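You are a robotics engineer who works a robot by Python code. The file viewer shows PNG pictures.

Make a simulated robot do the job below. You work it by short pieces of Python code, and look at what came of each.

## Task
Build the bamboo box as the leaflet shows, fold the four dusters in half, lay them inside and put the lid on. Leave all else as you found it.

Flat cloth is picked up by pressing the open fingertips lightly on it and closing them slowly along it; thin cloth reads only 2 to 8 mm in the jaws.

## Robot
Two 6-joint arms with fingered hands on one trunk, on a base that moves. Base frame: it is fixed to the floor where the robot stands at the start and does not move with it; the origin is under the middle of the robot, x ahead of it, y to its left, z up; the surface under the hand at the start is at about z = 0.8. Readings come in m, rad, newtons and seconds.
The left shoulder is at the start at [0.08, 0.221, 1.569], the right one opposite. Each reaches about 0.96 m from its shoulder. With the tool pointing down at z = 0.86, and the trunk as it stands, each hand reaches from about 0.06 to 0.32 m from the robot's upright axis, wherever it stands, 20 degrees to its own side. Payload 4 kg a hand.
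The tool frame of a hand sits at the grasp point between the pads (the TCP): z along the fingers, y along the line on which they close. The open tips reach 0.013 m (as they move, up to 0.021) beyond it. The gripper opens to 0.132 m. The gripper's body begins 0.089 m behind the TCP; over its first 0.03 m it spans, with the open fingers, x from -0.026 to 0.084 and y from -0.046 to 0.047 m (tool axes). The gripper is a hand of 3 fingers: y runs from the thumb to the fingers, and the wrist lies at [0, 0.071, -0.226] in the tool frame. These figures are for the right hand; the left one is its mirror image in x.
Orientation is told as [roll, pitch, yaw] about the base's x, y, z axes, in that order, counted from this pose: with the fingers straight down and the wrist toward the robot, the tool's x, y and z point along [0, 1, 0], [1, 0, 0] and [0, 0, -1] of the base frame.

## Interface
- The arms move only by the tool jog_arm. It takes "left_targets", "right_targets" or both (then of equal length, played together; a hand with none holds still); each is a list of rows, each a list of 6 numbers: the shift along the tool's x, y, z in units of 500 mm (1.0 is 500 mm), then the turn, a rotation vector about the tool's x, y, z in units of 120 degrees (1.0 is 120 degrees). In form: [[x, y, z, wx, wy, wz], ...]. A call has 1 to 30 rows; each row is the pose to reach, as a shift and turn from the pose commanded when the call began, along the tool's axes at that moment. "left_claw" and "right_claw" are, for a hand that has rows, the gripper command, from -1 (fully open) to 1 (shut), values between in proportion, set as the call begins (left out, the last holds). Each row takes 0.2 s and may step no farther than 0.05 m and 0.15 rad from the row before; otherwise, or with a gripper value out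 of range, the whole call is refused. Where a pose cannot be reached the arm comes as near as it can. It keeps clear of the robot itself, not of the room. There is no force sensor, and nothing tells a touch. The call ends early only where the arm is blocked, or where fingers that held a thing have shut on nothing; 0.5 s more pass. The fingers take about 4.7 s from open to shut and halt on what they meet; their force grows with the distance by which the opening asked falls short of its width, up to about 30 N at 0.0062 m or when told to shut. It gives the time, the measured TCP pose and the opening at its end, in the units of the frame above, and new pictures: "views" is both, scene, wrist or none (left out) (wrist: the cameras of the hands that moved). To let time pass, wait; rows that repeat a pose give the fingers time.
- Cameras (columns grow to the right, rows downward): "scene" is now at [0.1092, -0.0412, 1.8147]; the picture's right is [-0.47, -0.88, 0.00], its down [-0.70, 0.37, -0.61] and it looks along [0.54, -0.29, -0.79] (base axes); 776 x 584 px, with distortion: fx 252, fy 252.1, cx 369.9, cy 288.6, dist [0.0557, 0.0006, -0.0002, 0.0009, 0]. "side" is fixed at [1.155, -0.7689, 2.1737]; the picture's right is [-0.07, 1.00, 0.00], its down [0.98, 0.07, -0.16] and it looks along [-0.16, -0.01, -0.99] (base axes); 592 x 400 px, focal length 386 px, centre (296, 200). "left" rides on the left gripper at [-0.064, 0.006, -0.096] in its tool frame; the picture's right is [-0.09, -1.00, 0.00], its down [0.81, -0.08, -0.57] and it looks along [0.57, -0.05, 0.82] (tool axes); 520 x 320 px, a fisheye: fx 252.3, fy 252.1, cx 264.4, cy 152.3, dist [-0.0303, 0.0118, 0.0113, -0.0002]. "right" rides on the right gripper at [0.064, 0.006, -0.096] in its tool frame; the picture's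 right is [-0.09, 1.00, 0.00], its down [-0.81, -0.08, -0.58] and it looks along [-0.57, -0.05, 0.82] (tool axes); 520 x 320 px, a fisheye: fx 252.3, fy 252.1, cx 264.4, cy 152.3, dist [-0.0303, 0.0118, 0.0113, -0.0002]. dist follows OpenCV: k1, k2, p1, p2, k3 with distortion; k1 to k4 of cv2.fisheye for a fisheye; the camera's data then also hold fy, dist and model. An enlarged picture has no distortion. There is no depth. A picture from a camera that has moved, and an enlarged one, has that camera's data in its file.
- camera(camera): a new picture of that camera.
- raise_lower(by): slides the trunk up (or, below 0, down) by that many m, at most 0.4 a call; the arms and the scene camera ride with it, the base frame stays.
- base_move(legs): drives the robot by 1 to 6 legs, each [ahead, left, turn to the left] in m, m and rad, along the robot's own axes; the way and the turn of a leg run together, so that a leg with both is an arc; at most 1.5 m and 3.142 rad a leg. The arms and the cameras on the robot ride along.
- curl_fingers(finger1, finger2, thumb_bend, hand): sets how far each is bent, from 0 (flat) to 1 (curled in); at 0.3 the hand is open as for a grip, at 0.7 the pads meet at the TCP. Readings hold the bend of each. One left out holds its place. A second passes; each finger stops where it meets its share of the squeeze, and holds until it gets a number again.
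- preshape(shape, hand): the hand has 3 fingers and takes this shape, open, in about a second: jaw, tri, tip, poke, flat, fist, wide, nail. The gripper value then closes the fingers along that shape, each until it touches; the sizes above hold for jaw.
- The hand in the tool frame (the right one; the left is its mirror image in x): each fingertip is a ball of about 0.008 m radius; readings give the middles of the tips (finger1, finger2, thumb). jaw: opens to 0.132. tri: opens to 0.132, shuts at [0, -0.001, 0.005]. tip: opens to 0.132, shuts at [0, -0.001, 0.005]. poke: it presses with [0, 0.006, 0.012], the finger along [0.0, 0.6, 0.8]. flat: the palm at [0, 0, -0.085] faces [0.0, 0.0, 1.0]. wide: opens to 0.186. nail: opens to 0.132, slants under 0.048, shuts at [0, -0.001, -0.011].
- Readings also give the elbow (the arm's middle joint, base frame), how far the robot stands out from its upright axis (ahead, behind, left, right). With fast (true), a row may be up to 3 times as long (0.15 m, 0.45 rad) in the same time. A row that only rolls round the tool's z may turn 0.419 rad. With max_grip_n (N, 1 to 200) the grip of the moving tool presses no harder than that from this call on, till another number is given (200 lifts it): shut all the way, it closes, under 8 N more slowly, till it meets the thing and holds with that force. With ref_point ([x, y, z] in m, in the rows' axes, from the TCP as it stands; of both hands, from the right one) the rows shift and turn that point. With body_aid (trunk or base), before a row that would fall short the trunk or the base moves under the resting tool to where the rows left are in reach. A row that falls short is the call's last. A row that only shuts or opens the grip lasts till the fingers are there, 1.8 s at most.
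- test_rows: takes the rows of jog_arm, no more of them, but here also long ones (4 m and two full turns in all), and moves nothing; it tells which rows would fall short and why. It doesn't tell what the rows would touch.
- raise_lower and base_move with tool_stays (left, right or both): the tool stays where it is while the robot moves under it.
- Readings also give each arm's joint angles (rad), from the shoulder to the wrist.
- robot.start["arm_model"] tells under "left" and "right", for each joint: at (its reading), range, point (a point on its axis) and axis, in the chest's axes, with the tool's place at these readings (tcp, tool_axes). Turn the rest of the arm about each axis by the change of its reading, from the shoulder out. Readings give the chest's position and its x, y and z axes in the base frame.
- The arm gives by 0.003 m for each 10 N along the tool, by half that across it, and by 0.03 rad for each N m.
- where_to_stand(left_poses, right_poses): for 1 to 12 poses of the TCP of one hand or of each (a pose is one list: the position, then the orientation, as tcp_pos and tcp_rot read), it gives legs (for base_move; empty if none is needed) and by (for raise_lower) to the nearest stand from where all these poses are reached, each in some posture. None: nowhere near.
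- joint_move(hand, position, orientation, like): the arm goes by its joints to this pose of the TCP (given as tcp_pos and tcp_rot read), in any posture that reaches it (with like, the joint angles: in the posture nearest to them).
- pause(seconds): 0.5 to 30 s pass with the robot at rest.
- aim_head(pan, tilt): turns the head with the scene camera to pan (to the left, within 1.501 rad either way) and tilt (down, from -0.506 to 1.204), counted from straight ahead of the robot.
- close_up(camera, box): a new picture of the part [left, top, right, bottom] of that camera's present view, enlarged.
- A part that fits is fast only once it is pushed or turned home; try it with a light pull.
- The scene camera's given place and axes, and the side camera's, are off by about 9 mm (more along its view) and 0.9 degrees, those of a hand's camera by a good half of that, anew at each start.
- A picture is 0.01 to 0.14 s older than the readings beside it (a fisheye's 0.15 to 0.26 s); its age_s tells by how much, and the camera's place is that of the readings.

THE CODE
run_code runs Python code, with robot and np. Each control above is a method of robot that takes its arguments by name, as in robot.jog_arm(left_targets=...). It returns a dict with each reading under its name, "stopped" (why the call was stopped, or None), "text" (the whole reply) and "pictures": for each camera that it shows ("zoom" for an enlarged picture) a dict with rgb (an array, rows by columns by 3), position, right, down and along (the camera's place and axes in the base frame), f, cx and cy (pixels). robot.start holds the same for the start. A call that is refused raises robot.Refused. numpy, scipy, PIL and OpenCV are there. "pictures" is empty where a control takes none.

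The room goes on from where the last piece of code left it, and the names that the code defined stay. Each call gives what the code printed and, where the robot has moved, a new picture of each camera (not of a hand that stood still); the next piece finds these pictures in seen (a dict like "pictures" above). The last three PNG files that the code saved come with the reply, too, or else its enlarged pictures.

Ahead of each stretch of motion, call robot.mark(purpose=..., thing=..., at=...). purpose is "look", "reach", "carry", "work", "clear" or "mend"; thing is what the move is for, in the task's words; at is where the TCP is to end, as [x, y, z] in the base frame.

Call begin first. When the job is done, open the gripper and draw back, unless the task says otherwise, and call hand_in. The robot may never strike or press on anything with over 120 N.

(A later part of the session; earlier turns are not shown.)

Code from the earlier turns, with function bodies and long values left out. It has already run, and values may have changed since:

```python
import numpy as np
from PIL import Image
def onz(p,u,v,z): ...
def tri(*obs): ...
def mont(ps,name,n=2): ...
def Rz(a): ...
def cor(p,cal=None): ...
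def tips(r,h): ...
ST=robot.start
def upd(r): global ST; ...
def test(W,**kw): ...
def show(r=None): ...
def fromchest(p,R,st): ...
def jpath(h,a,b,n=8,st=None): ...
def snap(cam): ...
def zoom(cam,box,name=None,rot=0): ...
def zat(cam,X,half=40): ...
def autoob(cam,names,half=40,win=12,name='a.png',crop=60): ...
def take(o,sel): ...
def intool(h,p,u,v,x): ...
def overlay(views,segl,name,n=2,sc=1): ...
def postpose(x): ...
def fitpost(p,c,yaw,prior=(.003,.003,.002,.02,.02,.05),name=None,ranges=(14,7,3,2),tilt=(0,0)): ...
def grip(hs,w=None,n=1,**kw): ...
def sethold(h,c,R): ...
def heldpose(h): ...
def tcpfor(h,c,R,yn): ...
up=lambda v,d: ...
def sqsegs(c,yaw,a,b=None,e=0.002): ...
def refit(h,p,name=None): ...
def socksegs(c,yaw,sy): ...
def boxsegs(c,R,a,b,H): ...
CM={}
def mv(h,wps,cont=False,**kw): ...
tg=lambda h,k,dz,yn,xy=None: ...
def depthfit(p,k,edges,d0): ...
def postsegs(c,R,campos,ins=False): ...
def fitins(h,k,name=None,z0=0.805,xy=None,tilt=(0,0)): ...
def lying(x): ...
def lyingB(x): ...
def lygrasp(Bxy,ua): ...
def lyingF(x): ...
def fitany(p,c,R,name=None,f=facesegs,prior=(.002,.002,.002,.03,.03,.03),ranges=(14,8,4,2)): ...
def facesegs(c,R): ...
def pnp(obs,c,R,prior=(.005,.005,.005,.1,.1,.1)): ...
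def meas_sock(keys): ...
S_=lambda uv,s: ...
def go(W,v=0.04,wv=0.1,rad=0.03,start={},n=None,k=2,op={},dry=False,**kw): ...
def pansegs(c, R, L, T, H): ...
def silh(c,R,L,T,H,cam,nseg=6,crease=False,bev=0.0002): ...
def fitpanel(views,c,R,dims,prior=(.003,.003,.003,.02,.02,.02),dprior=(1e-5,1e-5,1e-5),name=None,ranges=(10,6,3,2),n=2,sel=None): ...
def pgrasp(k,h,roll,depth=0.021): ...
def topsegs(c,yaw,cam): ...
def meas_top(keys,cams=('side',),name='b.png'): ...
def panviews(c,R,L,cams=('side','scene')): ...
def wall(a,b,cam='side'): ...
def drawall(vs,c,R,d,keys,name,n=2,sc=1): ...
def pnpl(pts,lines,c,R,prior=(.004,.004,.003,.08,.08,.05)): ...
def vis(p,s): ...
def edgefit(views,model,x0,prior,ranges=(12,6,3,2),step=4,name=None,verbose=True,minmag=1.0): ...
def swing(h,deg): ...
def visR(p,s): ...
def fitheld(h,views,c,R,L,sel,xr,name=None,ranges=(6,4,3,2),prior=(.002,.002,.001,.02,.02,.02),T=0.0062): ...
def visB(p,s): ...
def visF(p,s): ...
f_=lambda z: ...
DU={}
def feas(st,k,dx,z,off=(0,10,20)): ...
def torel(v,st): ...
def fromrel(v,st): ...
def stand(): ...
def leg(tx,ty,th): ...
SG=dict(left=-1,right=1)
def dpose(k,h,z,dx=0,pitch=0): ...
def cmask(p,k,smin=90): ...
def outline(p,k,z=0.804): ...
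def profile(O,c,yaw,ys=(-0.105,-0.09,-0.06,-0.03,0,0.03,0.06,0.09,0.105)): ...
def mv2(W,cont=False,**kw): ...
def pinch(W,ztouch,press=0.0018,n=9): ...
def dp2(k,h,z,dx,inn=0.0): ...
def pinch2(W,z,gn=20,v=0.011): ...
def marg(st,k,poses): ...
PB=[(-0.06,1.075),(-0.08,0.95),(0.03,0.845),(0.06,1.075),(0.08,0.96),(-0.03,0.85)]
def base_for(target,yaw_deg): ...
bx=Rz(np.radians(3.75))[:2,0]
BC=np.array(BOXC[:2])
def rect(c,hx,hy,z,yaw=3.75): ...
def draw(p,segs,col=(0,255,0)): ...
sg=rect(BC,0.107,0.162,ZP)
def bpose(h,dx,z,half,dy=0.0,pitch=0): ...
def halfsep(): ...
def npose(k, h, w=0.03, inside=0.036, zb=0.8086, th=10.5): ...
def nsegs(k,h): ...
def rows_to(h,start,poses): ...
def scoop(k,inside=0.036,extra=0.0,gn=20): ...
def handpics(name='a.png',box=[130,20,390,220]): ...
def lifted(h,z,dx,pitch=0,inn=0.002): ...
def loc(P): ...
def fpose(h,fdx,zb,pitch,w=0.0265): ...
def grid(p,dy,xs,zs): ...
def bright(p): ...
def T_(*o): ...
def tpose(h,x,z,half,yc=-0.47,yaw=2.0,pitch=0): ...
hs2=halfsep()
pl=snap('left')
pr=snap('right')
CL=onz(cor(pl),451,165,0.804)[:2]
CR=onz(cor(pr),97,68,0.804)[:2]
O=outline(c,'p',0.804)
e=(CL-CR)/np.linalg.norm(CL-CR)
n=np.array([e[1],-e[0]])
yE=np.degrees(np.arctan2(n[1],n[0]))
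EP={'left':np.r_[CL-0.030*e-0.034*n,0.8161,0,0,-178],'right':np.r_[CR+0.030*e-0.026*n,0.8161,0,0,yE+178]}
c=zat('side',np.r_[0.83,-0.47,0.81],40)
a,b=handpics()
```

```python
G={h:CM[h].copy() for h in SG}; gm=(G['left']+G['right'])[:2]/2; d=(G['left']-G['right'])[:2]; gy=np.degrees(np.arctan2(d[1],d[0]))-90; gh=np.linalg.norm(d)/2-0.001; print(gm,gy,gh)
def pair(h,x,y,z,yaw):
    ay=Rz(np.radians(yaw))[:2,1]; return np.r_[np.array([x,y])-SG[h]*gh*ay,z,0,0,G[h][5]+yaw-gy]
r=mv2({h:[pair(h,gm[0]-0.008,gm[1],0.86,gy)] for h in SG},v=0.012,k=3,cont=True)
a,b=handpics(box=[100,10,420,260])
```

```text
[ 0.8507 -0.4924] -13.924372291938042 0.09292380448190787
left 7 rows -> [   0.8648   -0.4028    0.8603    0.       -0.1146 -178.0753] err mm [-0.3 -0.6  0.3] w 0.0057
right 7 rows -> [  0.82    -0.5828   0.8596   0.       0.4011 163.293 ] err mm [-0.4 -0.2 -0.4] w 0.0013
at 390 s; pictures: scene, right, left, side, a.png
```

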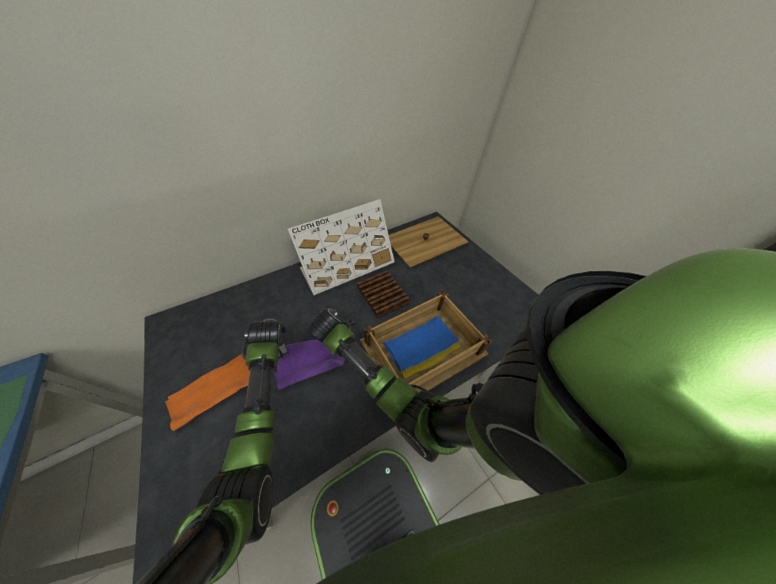

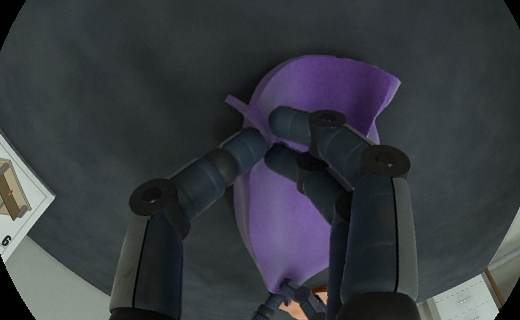

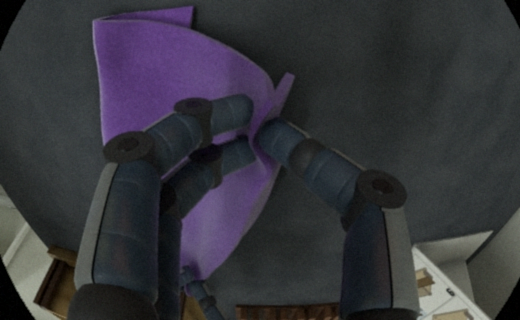

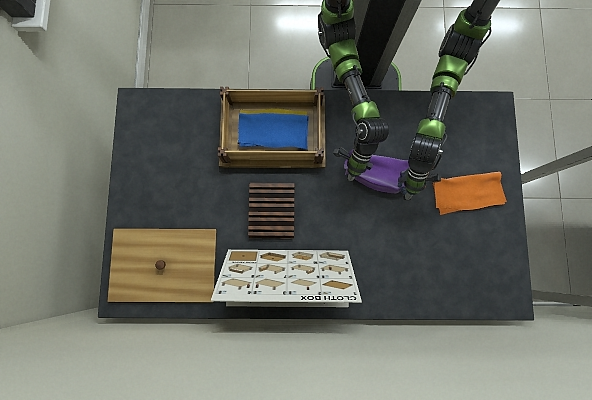

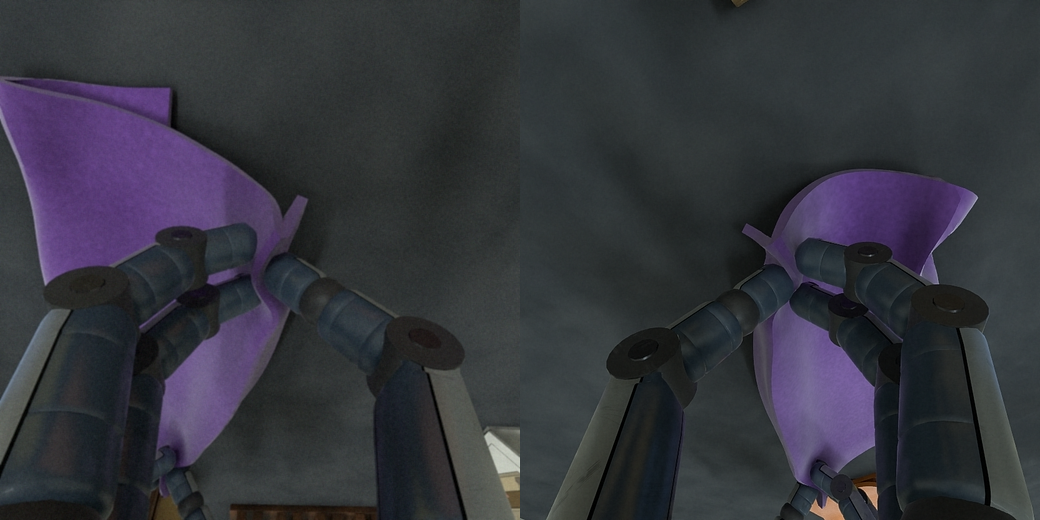

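```python
r=mv2({h:[pair(h,0.79,-0.485,0.96,-6),pair(h,0.69,-0.475,1.04,0)] for h in SG},v=0.022,k=3,rad=0.04,cont=True)
a,b=handpics(box=[100,10,420,260])
snap('scene'); cs=zat('scene',np.r_[0.69,-0.475,0.92],60); Image.fromarray(bright(cs)['rgb']).save('b.png')
snap('side'); c=zat('side',np.r_[0.69,-0.475,0.92],40); Image.fromarray(bright(c)['rgb']).resize((1184,800),Image.BICUBIC).save('c.png')
```

```text
left 15 rows -> [   0.6902   -0.3818    1.04     -0.1146    0.1719 -164.3816] err mm [0.2 0.3 0. ] w 0.0055
right 15 rows -> [  0.6897  -0.5674   1.0389   0.1146   0.2865 177.2731] err mm [-0.3  0.5 -1.1] w 0.0013
at 397 s; pictures: scene, right, left, side, a.png, b.png, c.png
```

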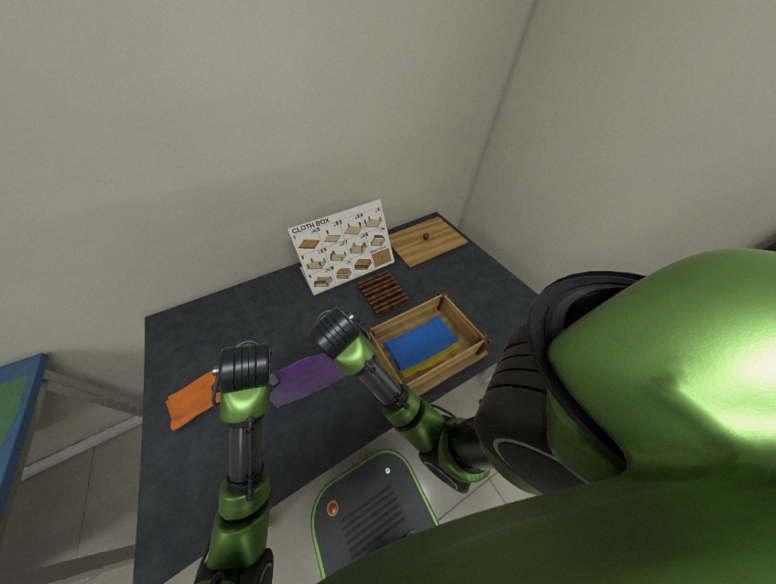

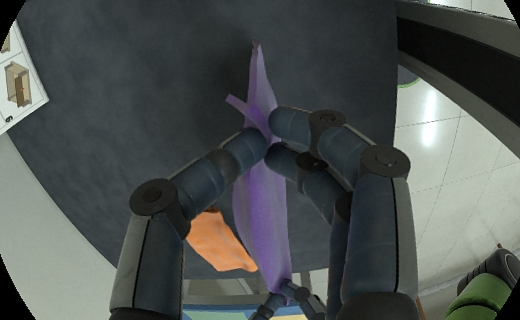

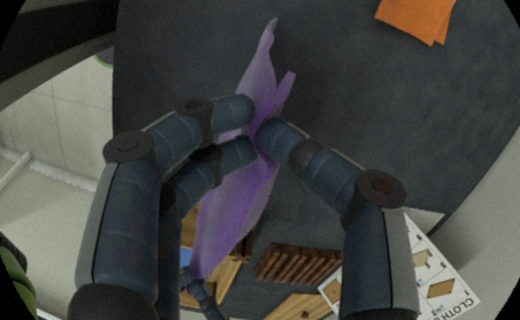

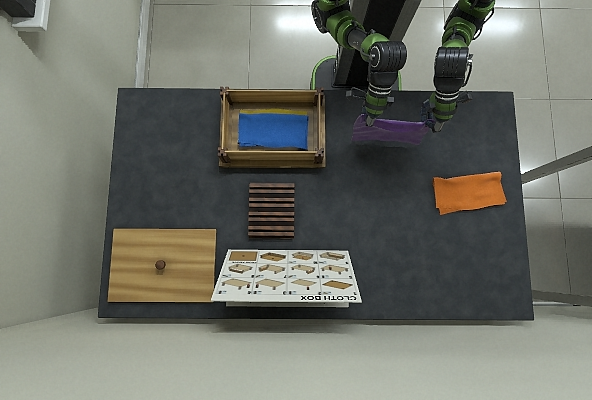

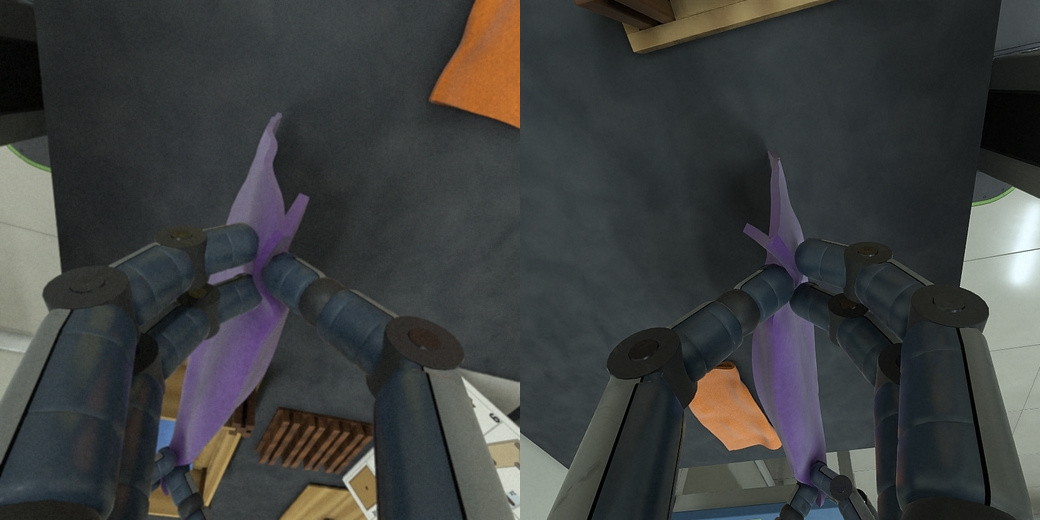

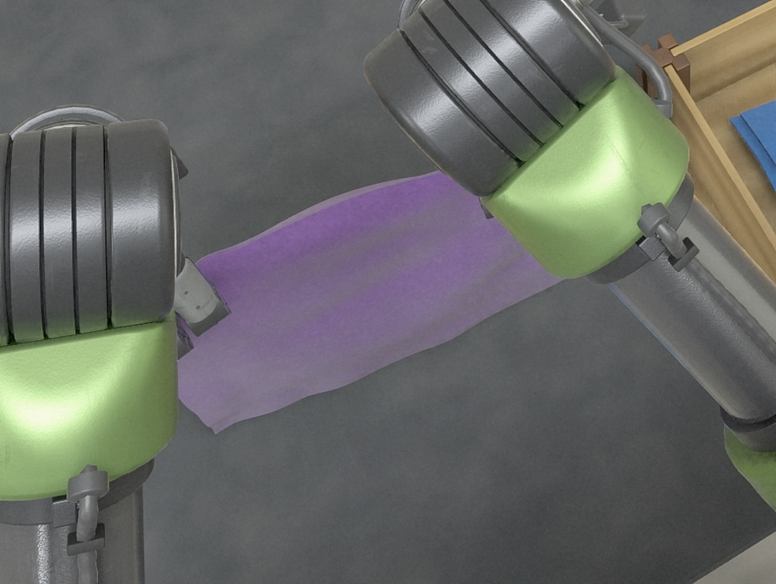

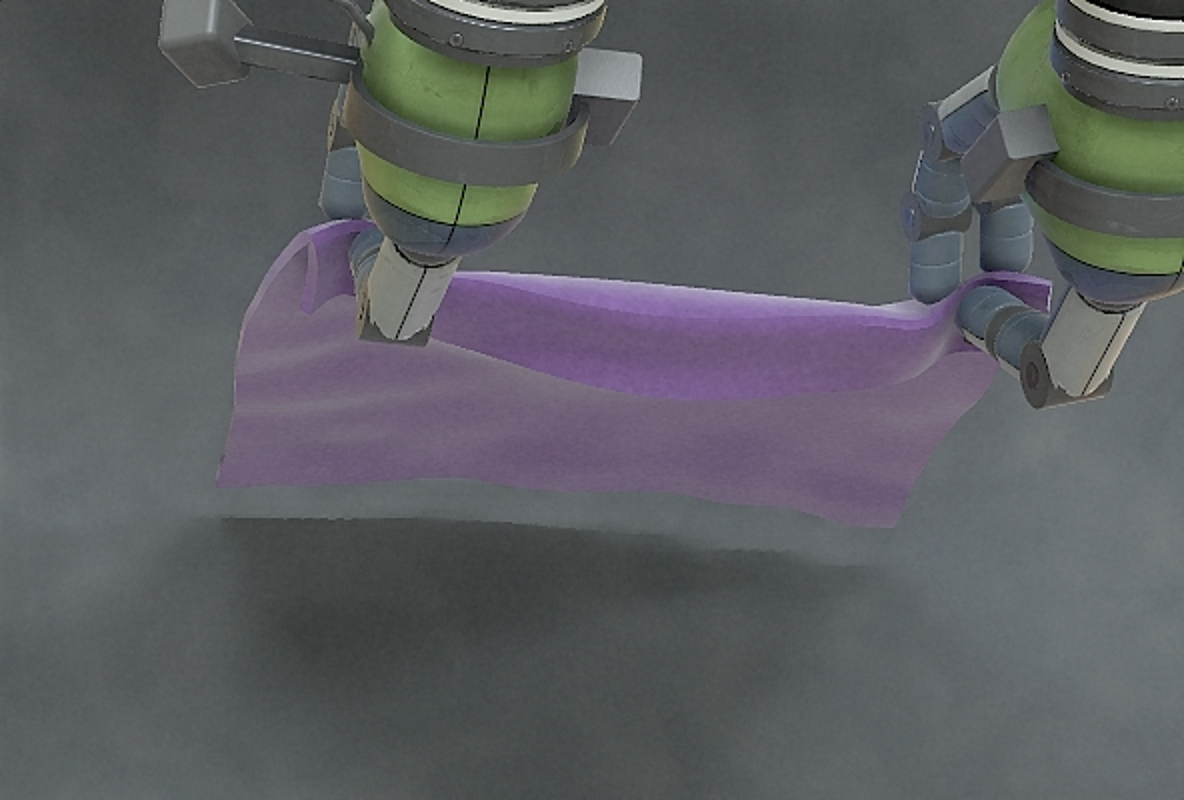

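```python
def pp(h,x,z,pt): v=pair(h,x,-0.475,z,0); v[4]=pt; return v
path=[(0.695,1.017,0),(0.72,0.995,0),(0.83,0.89,18),(0.875,0.856,25),(0.882,0.829,25),(0.908,0.825,20)]
r=mv2({h:[pp(h,*p) for p in path] for h in SG},v=0.016,wv=0.08,k=3,rad=0.012,cont=True)
a,b=handpics(box=[100,10,420,260])
snap('side'); c=zat('side',np.r_[0.82,-0.475,0.81],50); Image.fromarray(bright(c)['rgb']).resize((1184,800),Image.BICUBIC).save('c.png')
```

```text
left 23 rows -> [   0.9079   -0.3831    0.826     0.       20.2827 -164.4962] err mm [-0.1 -1.   1. ] w 0.0055
right 23 rows -> [  0.9078  -0.5684   0.8259   0.      20.2254 177.2158] err mm [-0.2 -0.5  0.9] w 0.0011
at 402 s; pictures: scene, right, left, side, a.png, c.png
```

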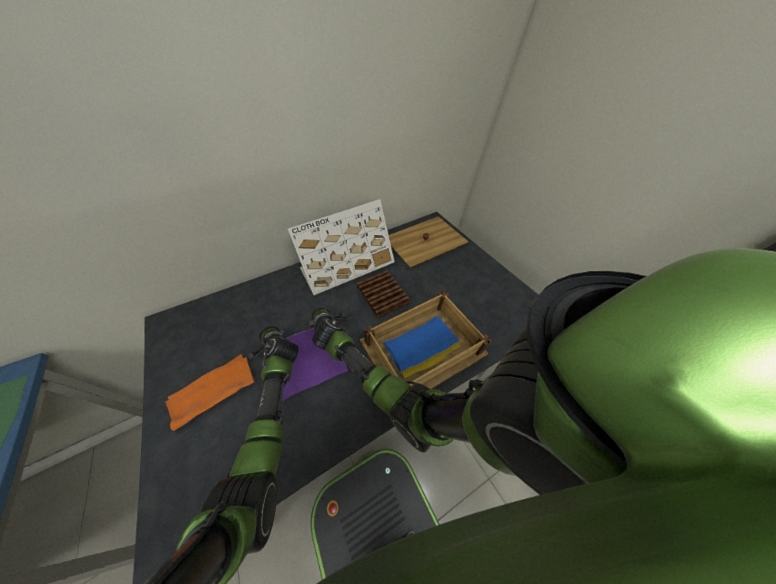

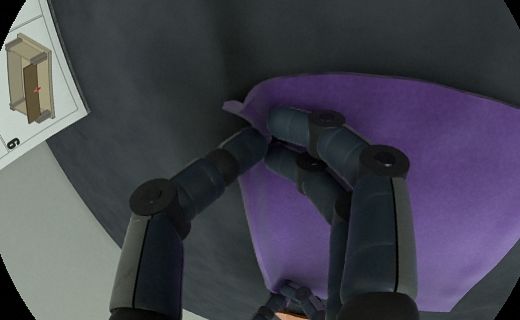

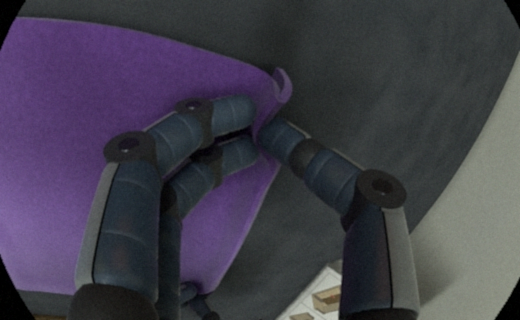

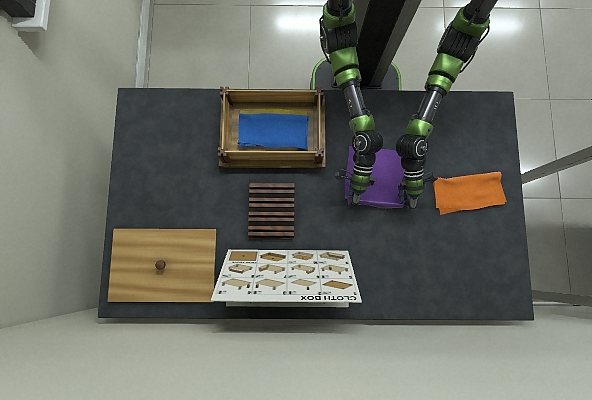

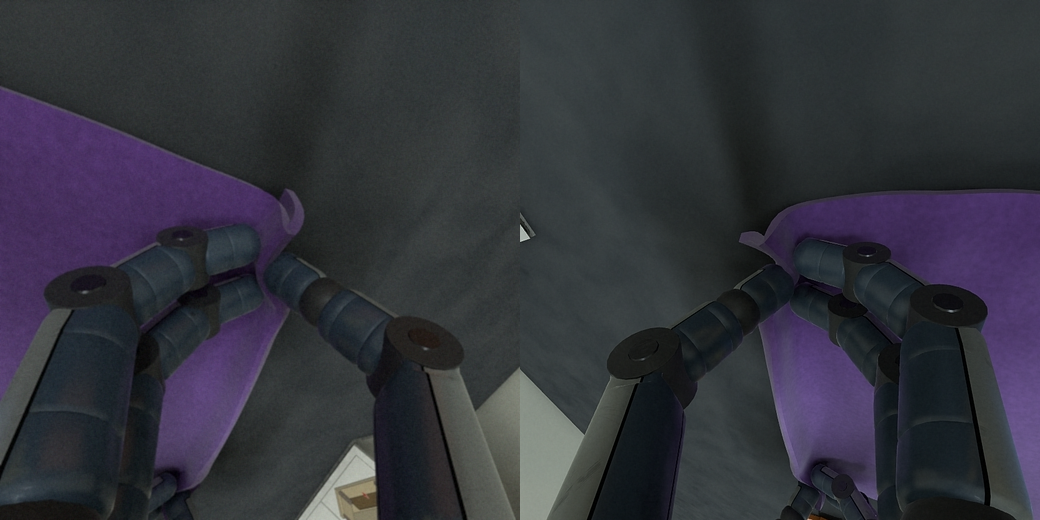

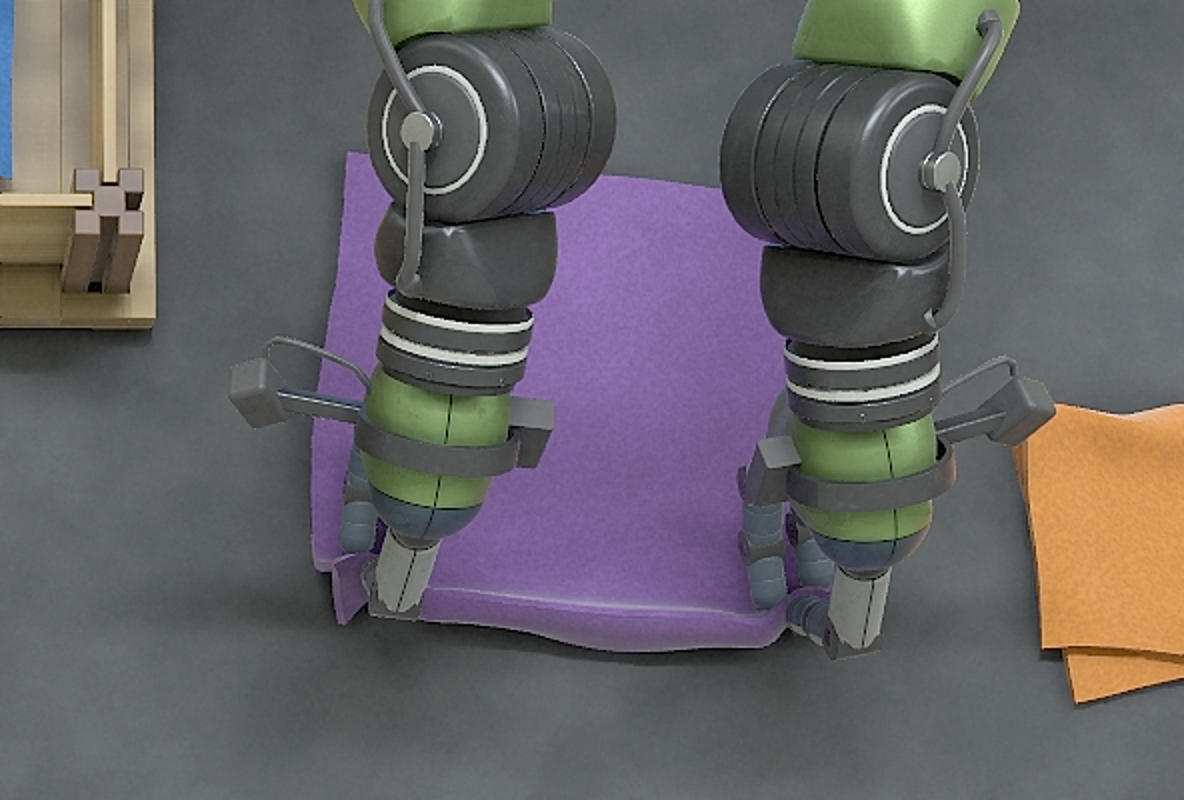

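```python
r=grip(['left','right'],0.03)
DU['p']=dict(c=np.array([0.825,-0.475]),yaw=0.0,left=np.array([0.825,-0.379]),right=np.array([0.825,-0.571]))
robot.mark(purpose='reach',thing='purple duster',at=list(dpose('p','right',0.816,0)[:3]))
r=mv2({h:[pp(h,0.905,0.872,15),dpose('p',h,0.872,0.02),dpose('p',h,0.862,0)] for h in SG},v=0.022,wv=0.08,k=2,rad=0.02,op=dict(left=0.045,right=0.045))
pl=snap('left'); pr=snap('right')
snap('side'); c=zat('side',np.r_[0.82,-0.475,0.81],50); Image.fromarray(bright(c)['rgb']).resize((1184,800),Image.BICUBIC).save('c.png')
for p,n_ in((pl,'left'),(pr,'right')):
    O=outline(p,'p'); L=(O-DU['p']['c'])
    cs=[O[np.argmax(L@np.array(d))] for d in((1,1),(-1,1),(1,-1),(-1,-1))]
    print(n_,np.round(cs,4).tolist(),'left mid',((cs[0]+cs[1])/2).round(4),np.linalg.norm(cs[0]-cs[1]).round(4),'right mid',((cs[2]+cs[3])/2).round(4),np.linalg.norm(cs[2]-cs[3]).round(4))
```

```text
left w 0.0301 [   0.9083   -0.3828    0.8256   -0.1146   20.2827 -164.4962] [[-0.0114, 0.0227, 0.0049], [0.0113, 0.0225, 0.0054], [-0.0002, -0.024, 0.0033]] None
right w 0.0301 [  0.9084  -0.5683   0.8256   0.      20.2827 177.2158] [[0.0123, 0.0222, 0.0052], [-0.0122, 0.0232, 0.0046], [-0.0003, -0.0239, 0.0041]] None
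left 9 rows -> [   0.825    -0.3788    0.8618    0.2865   -0.1146 -173.8927] err mm [ 0.   0.2 -0.2] w 0.0451
right 9 rows -> [  0.8253  -0.5708   0.8614   0.1146   0.1146 173.8927] err mm [ 0.3  0.2 -0.6] w 0.0451
left [[0.9275, -0.3577], [0.7114, -0.3482], [0.9216, -0.6091], [0.7338, -0.5778]] left mid [ 0.8195 -0.3529] 0.2163 right mid [ 0.8277 -0.5934] 0.1904
right [[0.9295, -0.3507], [0.7452, -0.3482], [0.9317, -0.5889], [0.7141, -0.5905]] left mid [ 0.8374 -0.3494] 0.1844 right mid [ 0.8229 -0.5897] 0.2176
at 406 s; pictures: scene, right, left, side, c.png
```

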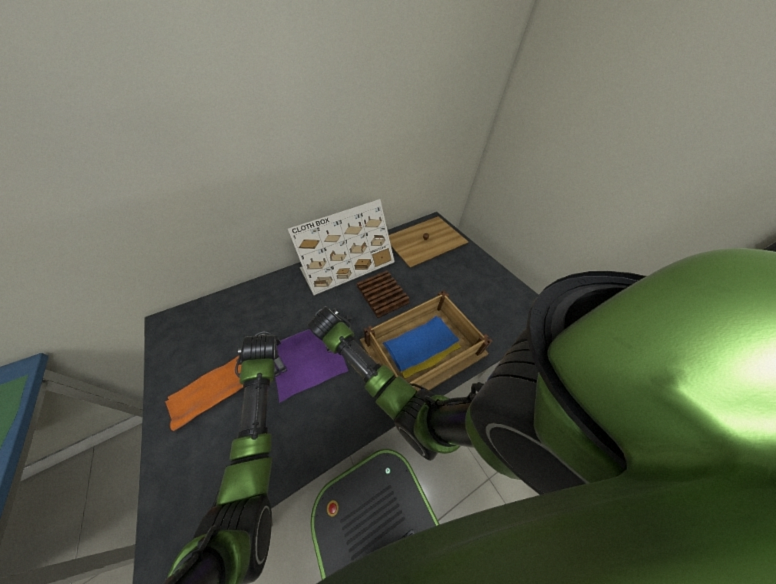

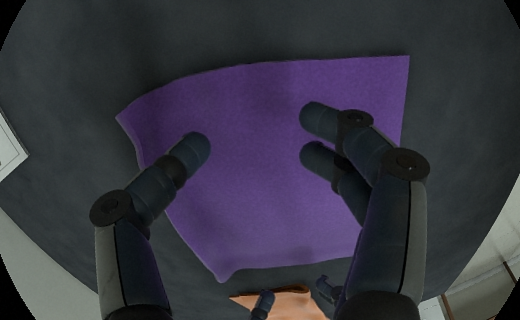

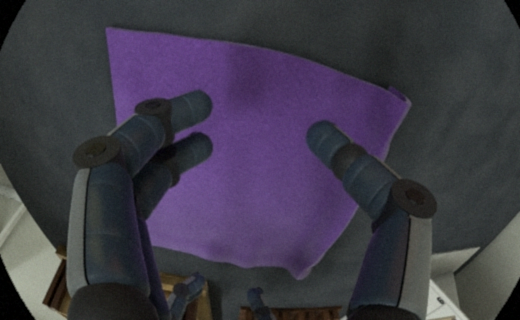

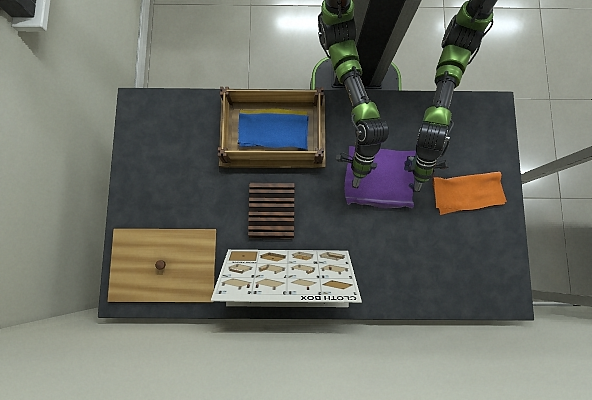

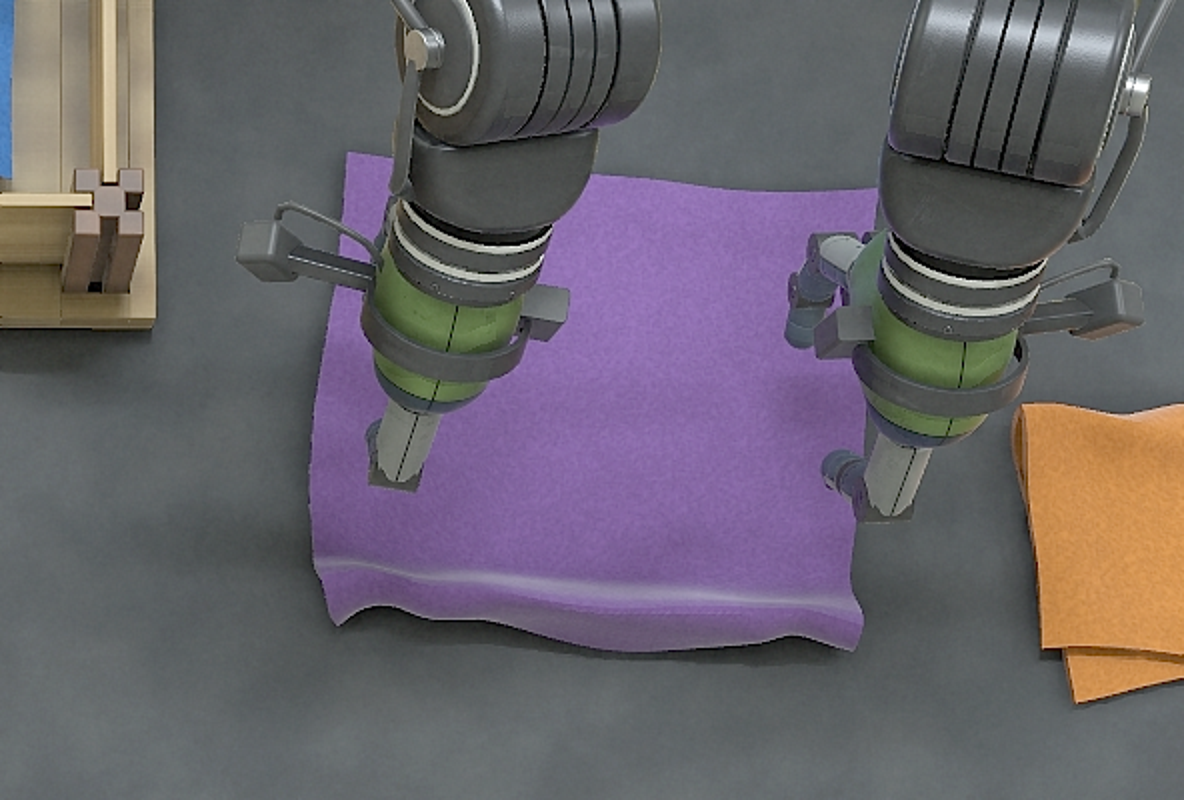

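```python
DU['p'].update(left=np.array([0.8358,-0.374]),right=np.array([0.8384,-0.567]),yaw=0.7)
r=pinch2({h:dpose('p',h,0.8161,0) for h in SG},0.8161)
```

```text
left 8 rows -> [   0.8359   -0.3738    0.818    -0.1719    0.1146 -173.377 ] err mm [0.1 0.2 1.9] w 0.0451
right 8 rows -> [  0.8377  -0.567    0.8177   0.1146   0.     174.924 ] err mm [-0.7  0.   1.6] w 0.0451
left w 0.0044 [ 0.835  -0.3745  0.8185] [[-0.0119, 0.0085, 0.0048], [0.0118, 0.0081, 0.0067], [-0.0007, -0.0115, 0.0032]]
right w 0.0 [ 0.838  -0.5667  0.818 ] [[0.0129, 0.009, 0.0045], [-0.0121, 0.0076, 0.0063], [-0.0002, -0.005, 0.004]]
at 412 s; pictures: scene, right, left, side, a.png
```

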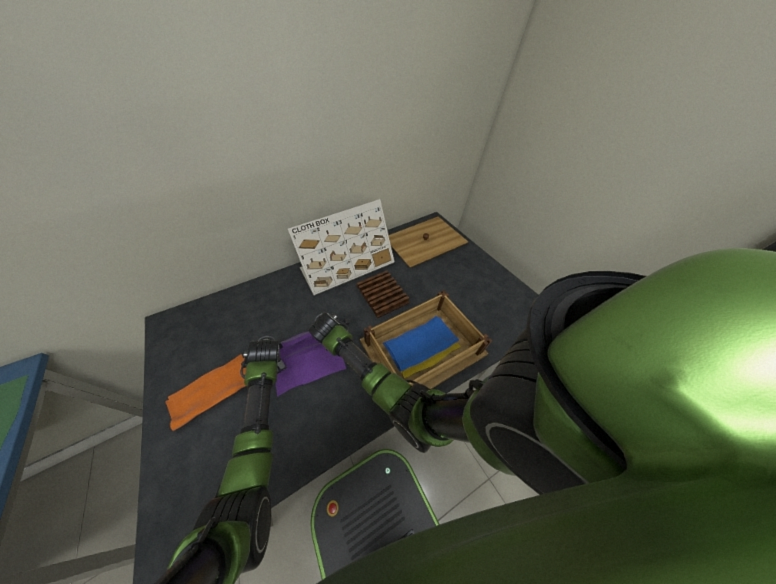

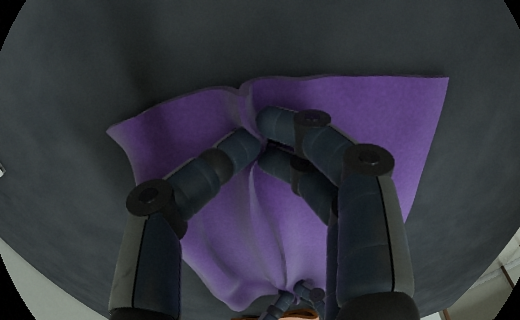

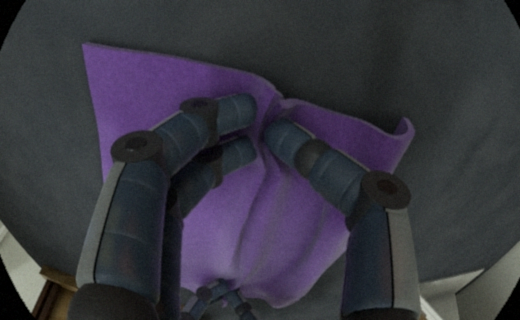

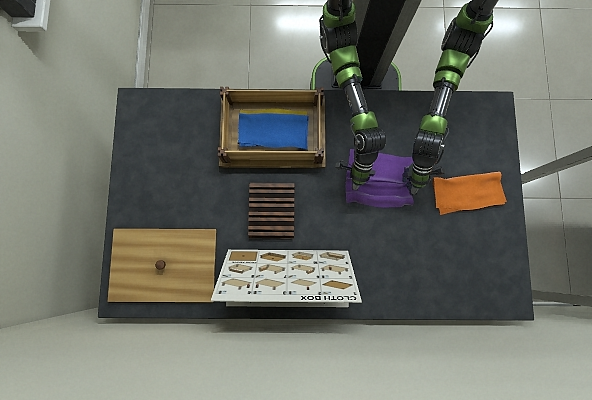

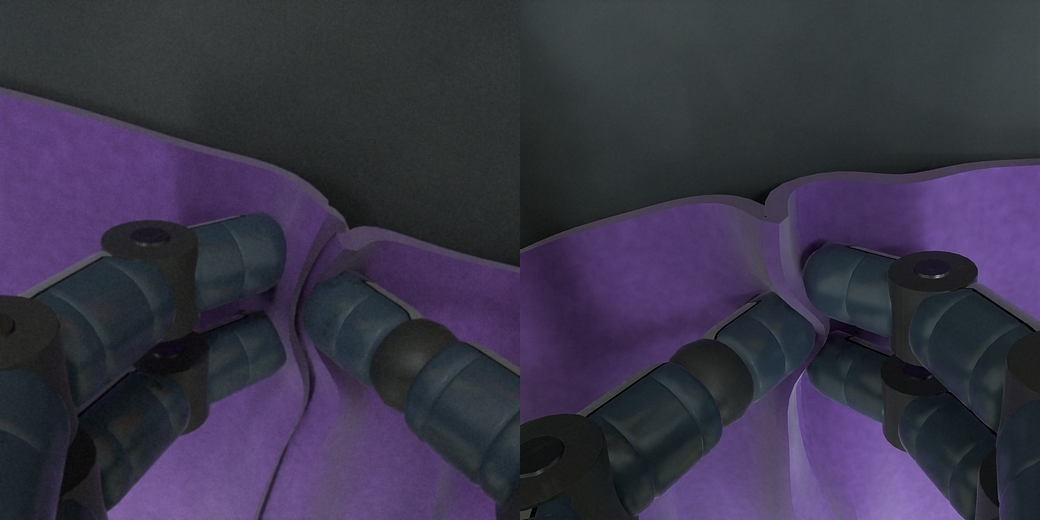

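```python
robot.mark(purpose='work',thing='purple duster',at=list(dpose('p','right',1.09,-0.06)[:3]))
r=mv2({h:[dp2('p',h,0.88,0,0.002)] for h in SG},v=0.012,k=3,cont=True)
a,b=handpics(box=[100,10,420,260])
```

```text
left 9 rows -> [   0.8358   -0.3762    0.88     -0.1146    0.1146 -173.377 ] err mm [-0.  -0.2  0. ] w 0.0042
right 9 rows -> [  0.8383  -0.5652   0.8803   0.1146   0.     174.924 ] err mm [-0.1 -0.2  0.3] w 0.0
at 414 s; pictures: scene, right, left, side, a.png
```

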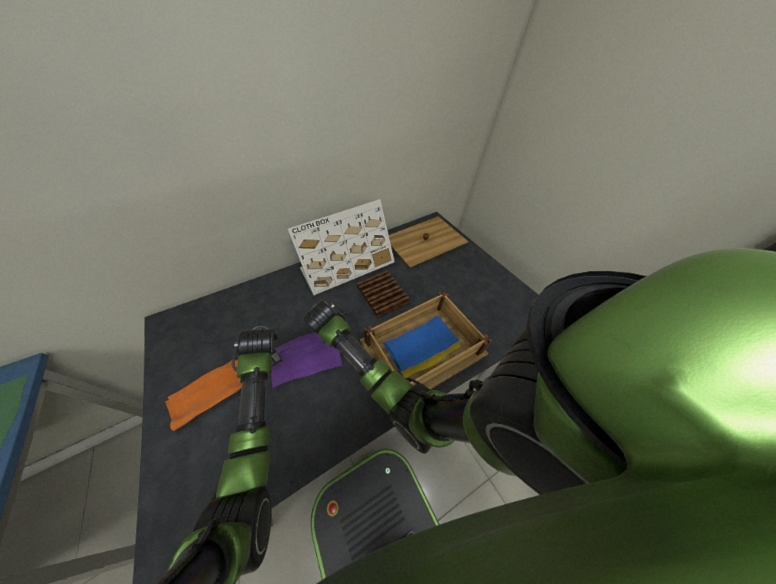

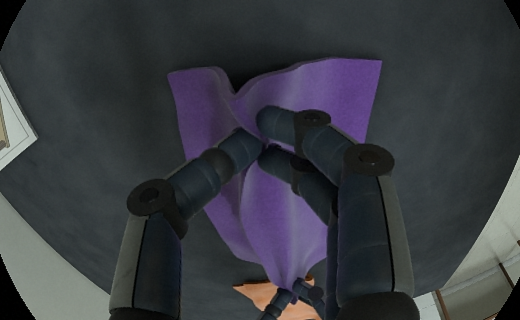

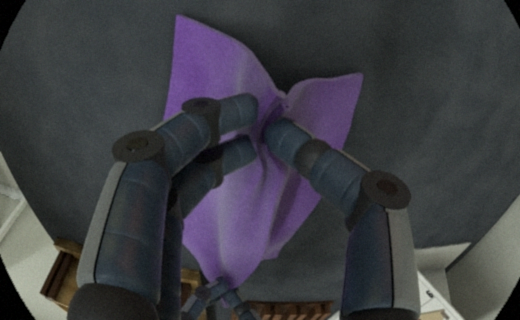

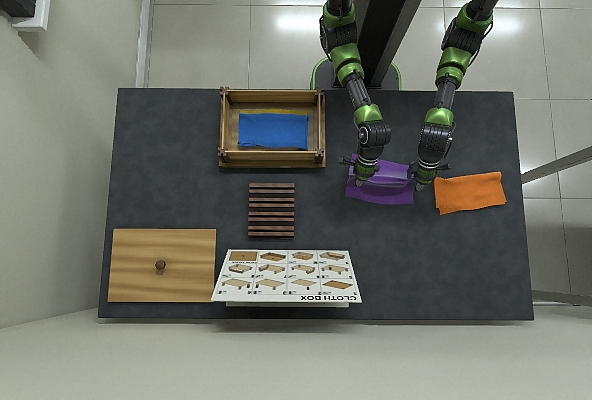

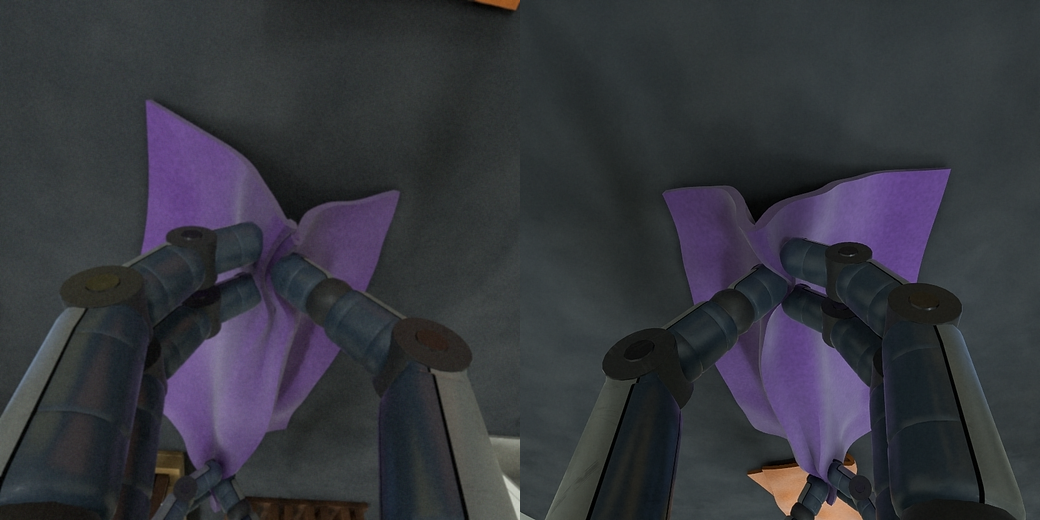

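```python
r=mv2({h:[dp2('p',h,0.965,-0.003,0.002),dp2('p',h,1.085,-0.04,0.002)] for h in SG},v=0.022,k=3,cont=True)
snap('left'); snap('right'); a=zoom('left',[160,0,360,170]); b=zoom('right',[160,0,360,170]); mont([bright(a),bright(b)],'a.png')
X=np.r_[0.797,-0.47,1.01]
snap('scene'); cs=zat('scene',X,50); Image.fromarray(bright(cs)['rgb']).save('b.png')
snap('side'); c=zat('side',X,36); Image.fromarray(bright(c)['rgb']).resize((1184,800),Image.BICUBIC).save('c.png')
```

```text
left 13 rows -> [   0.7961   -0.3771    1.0849   -0.1146    0.1146 -173.377 ] err mm [ 0.3 -0.6 -0.1] w 0.0042
right 13 rows -> [  0.7981  -0.5659   1.0856   0.1146   0.     174.8094] err mm [-0.3 -0.4  0.6] w 0.0
at 418 s; pictures: scene, right, left, side, a.png, b.png, c.png
```

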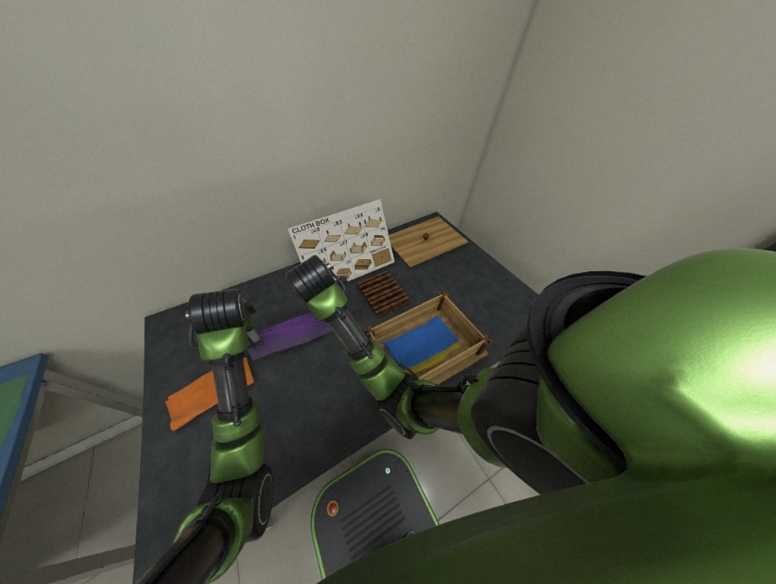

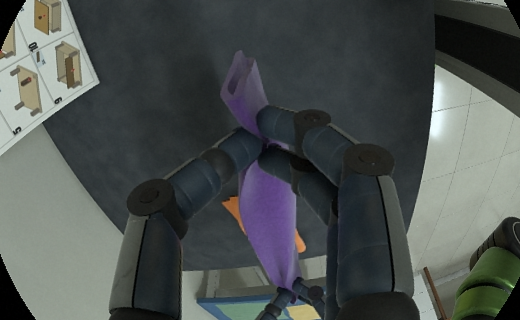

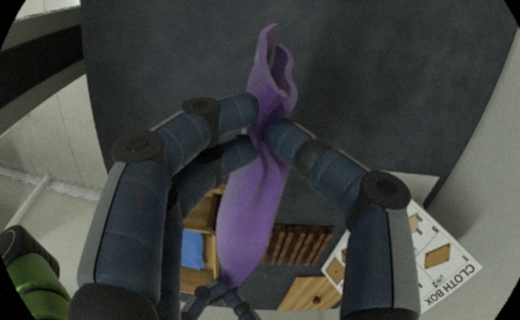

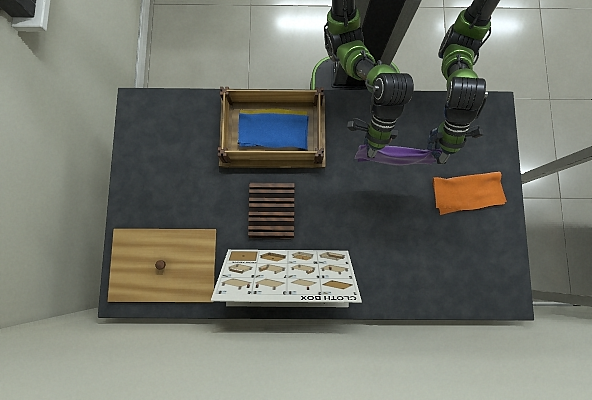

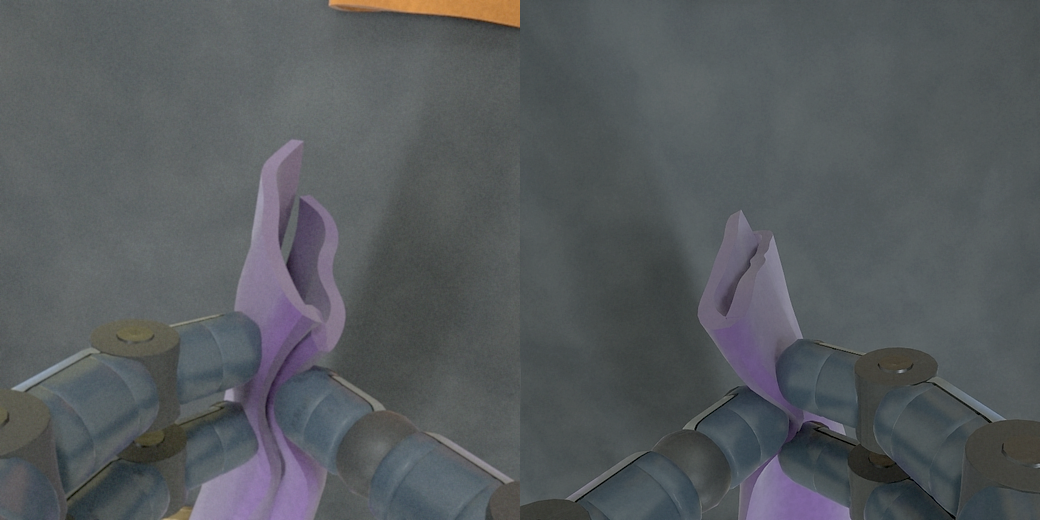

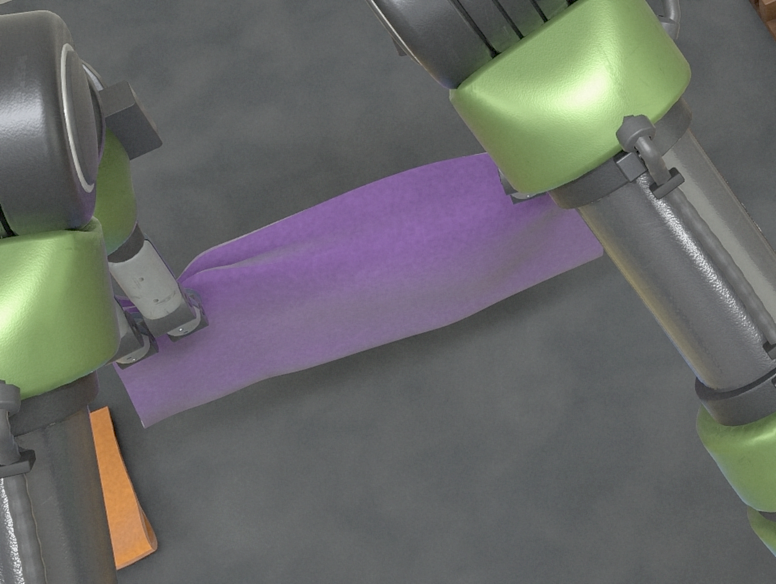

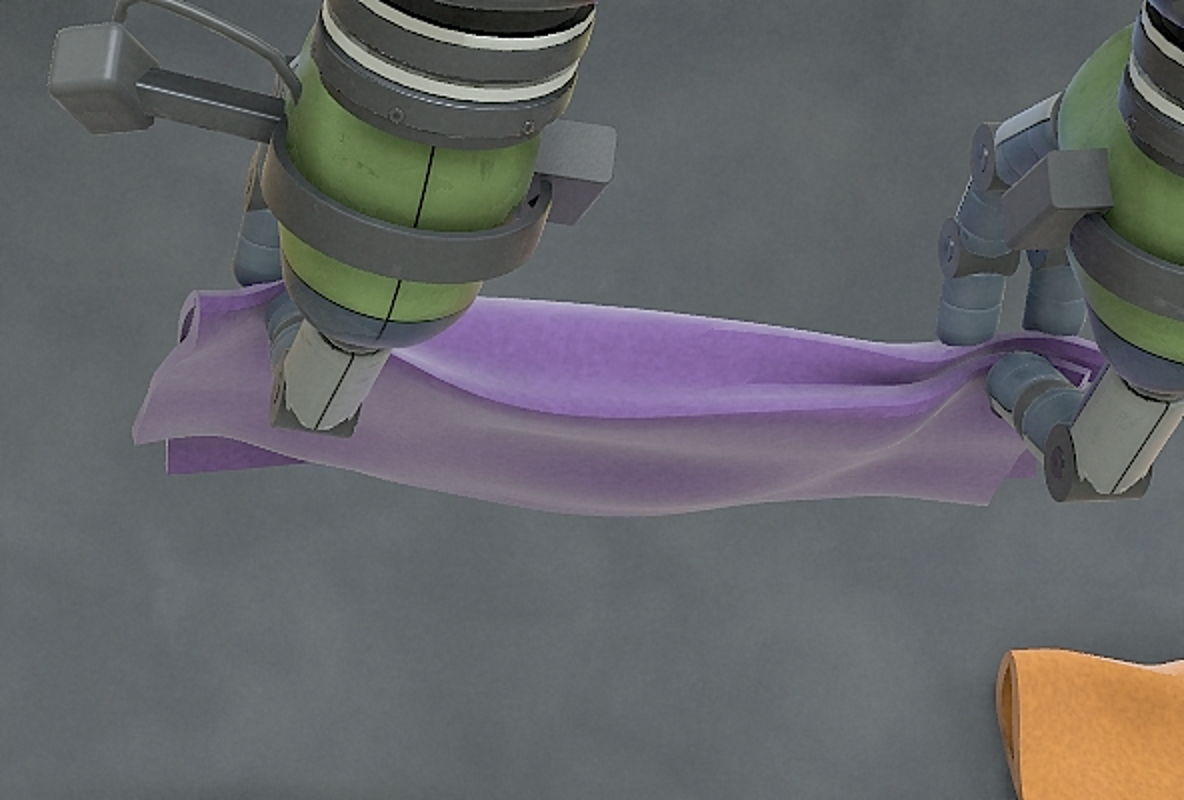

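```python
ca,cb,cc,cS=cor(a),cor(b),cor(c),cor(cs)
def T2(*o): P,e=tri(*o); return P.round(4),np.round(np.array(e)*1e3,1)
print('near L',T2((ca,298,141),(cS,145,428))); print('far L',T2((ca,305,196),(cc,495,252.5)))
print('near R',T2((cb,245,233),(cS,602,257),(cc,84,236.5))); print('far R',T2((cb,221,210),(cc,67,222)))
```

```text
near L (array([ 0.7985, -0.3354,  0.9724]), array([1., 1.]))
far L (array([ 0.8075, -0.3498,  0.9795]), array([3.1, 3.1]))
near R (array([ 0.8053, -0.5795,  0.9461]), array([3.2, 2.5, 2.8]))
far R (array([ 0.8074, -0.5932,  0.9716]), array([0.8, 0.8]))
at 418 s; pictures: none, as the robot has not moved
```

```python
robot.mark(purpose='carry',thing='purple duster',at=list(bpose('right',-0.032,0.869,0.094)[:3]))
T=base_for(BC+0.05*bx,3.75); print(T,marg((*T,1.45),'box',PB[3:]))
r=upd(robot.base_move(legs=[leg(*T)])); print(r['stopped'],stand()); show()
a,b=handpics(box=[70,0,450,280]); mont([draw(a,sg),draw(b,sg)],'a.png')
```

```text
(np.float64(0.19600967547904713), np.float64(-0.9225698172409683), np.float64(0.09607078548650533)) [0.15 0.23 0.41]
None (0.1954, -0.9242, np.float64(0.09685265547680895), 1.4502)
t 421.5 stopped None
left [ 0.7173 -0.7791  1.0853] [  -0.17    0.11 -170.28] w 0.004 q [-0.333, 0.267, 0.0, 2.084, -0.262, -1.686, -2.855]
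right [ 0.7299 -0.9673  1.0857] [  0.    -0.11 178.02] w 0.0 q [-0.344, 0.26, 0.0, 2.096, -0.302, -1.709, -2.808]
at 422 s; pictures: scene, right, left, side, a.png
```

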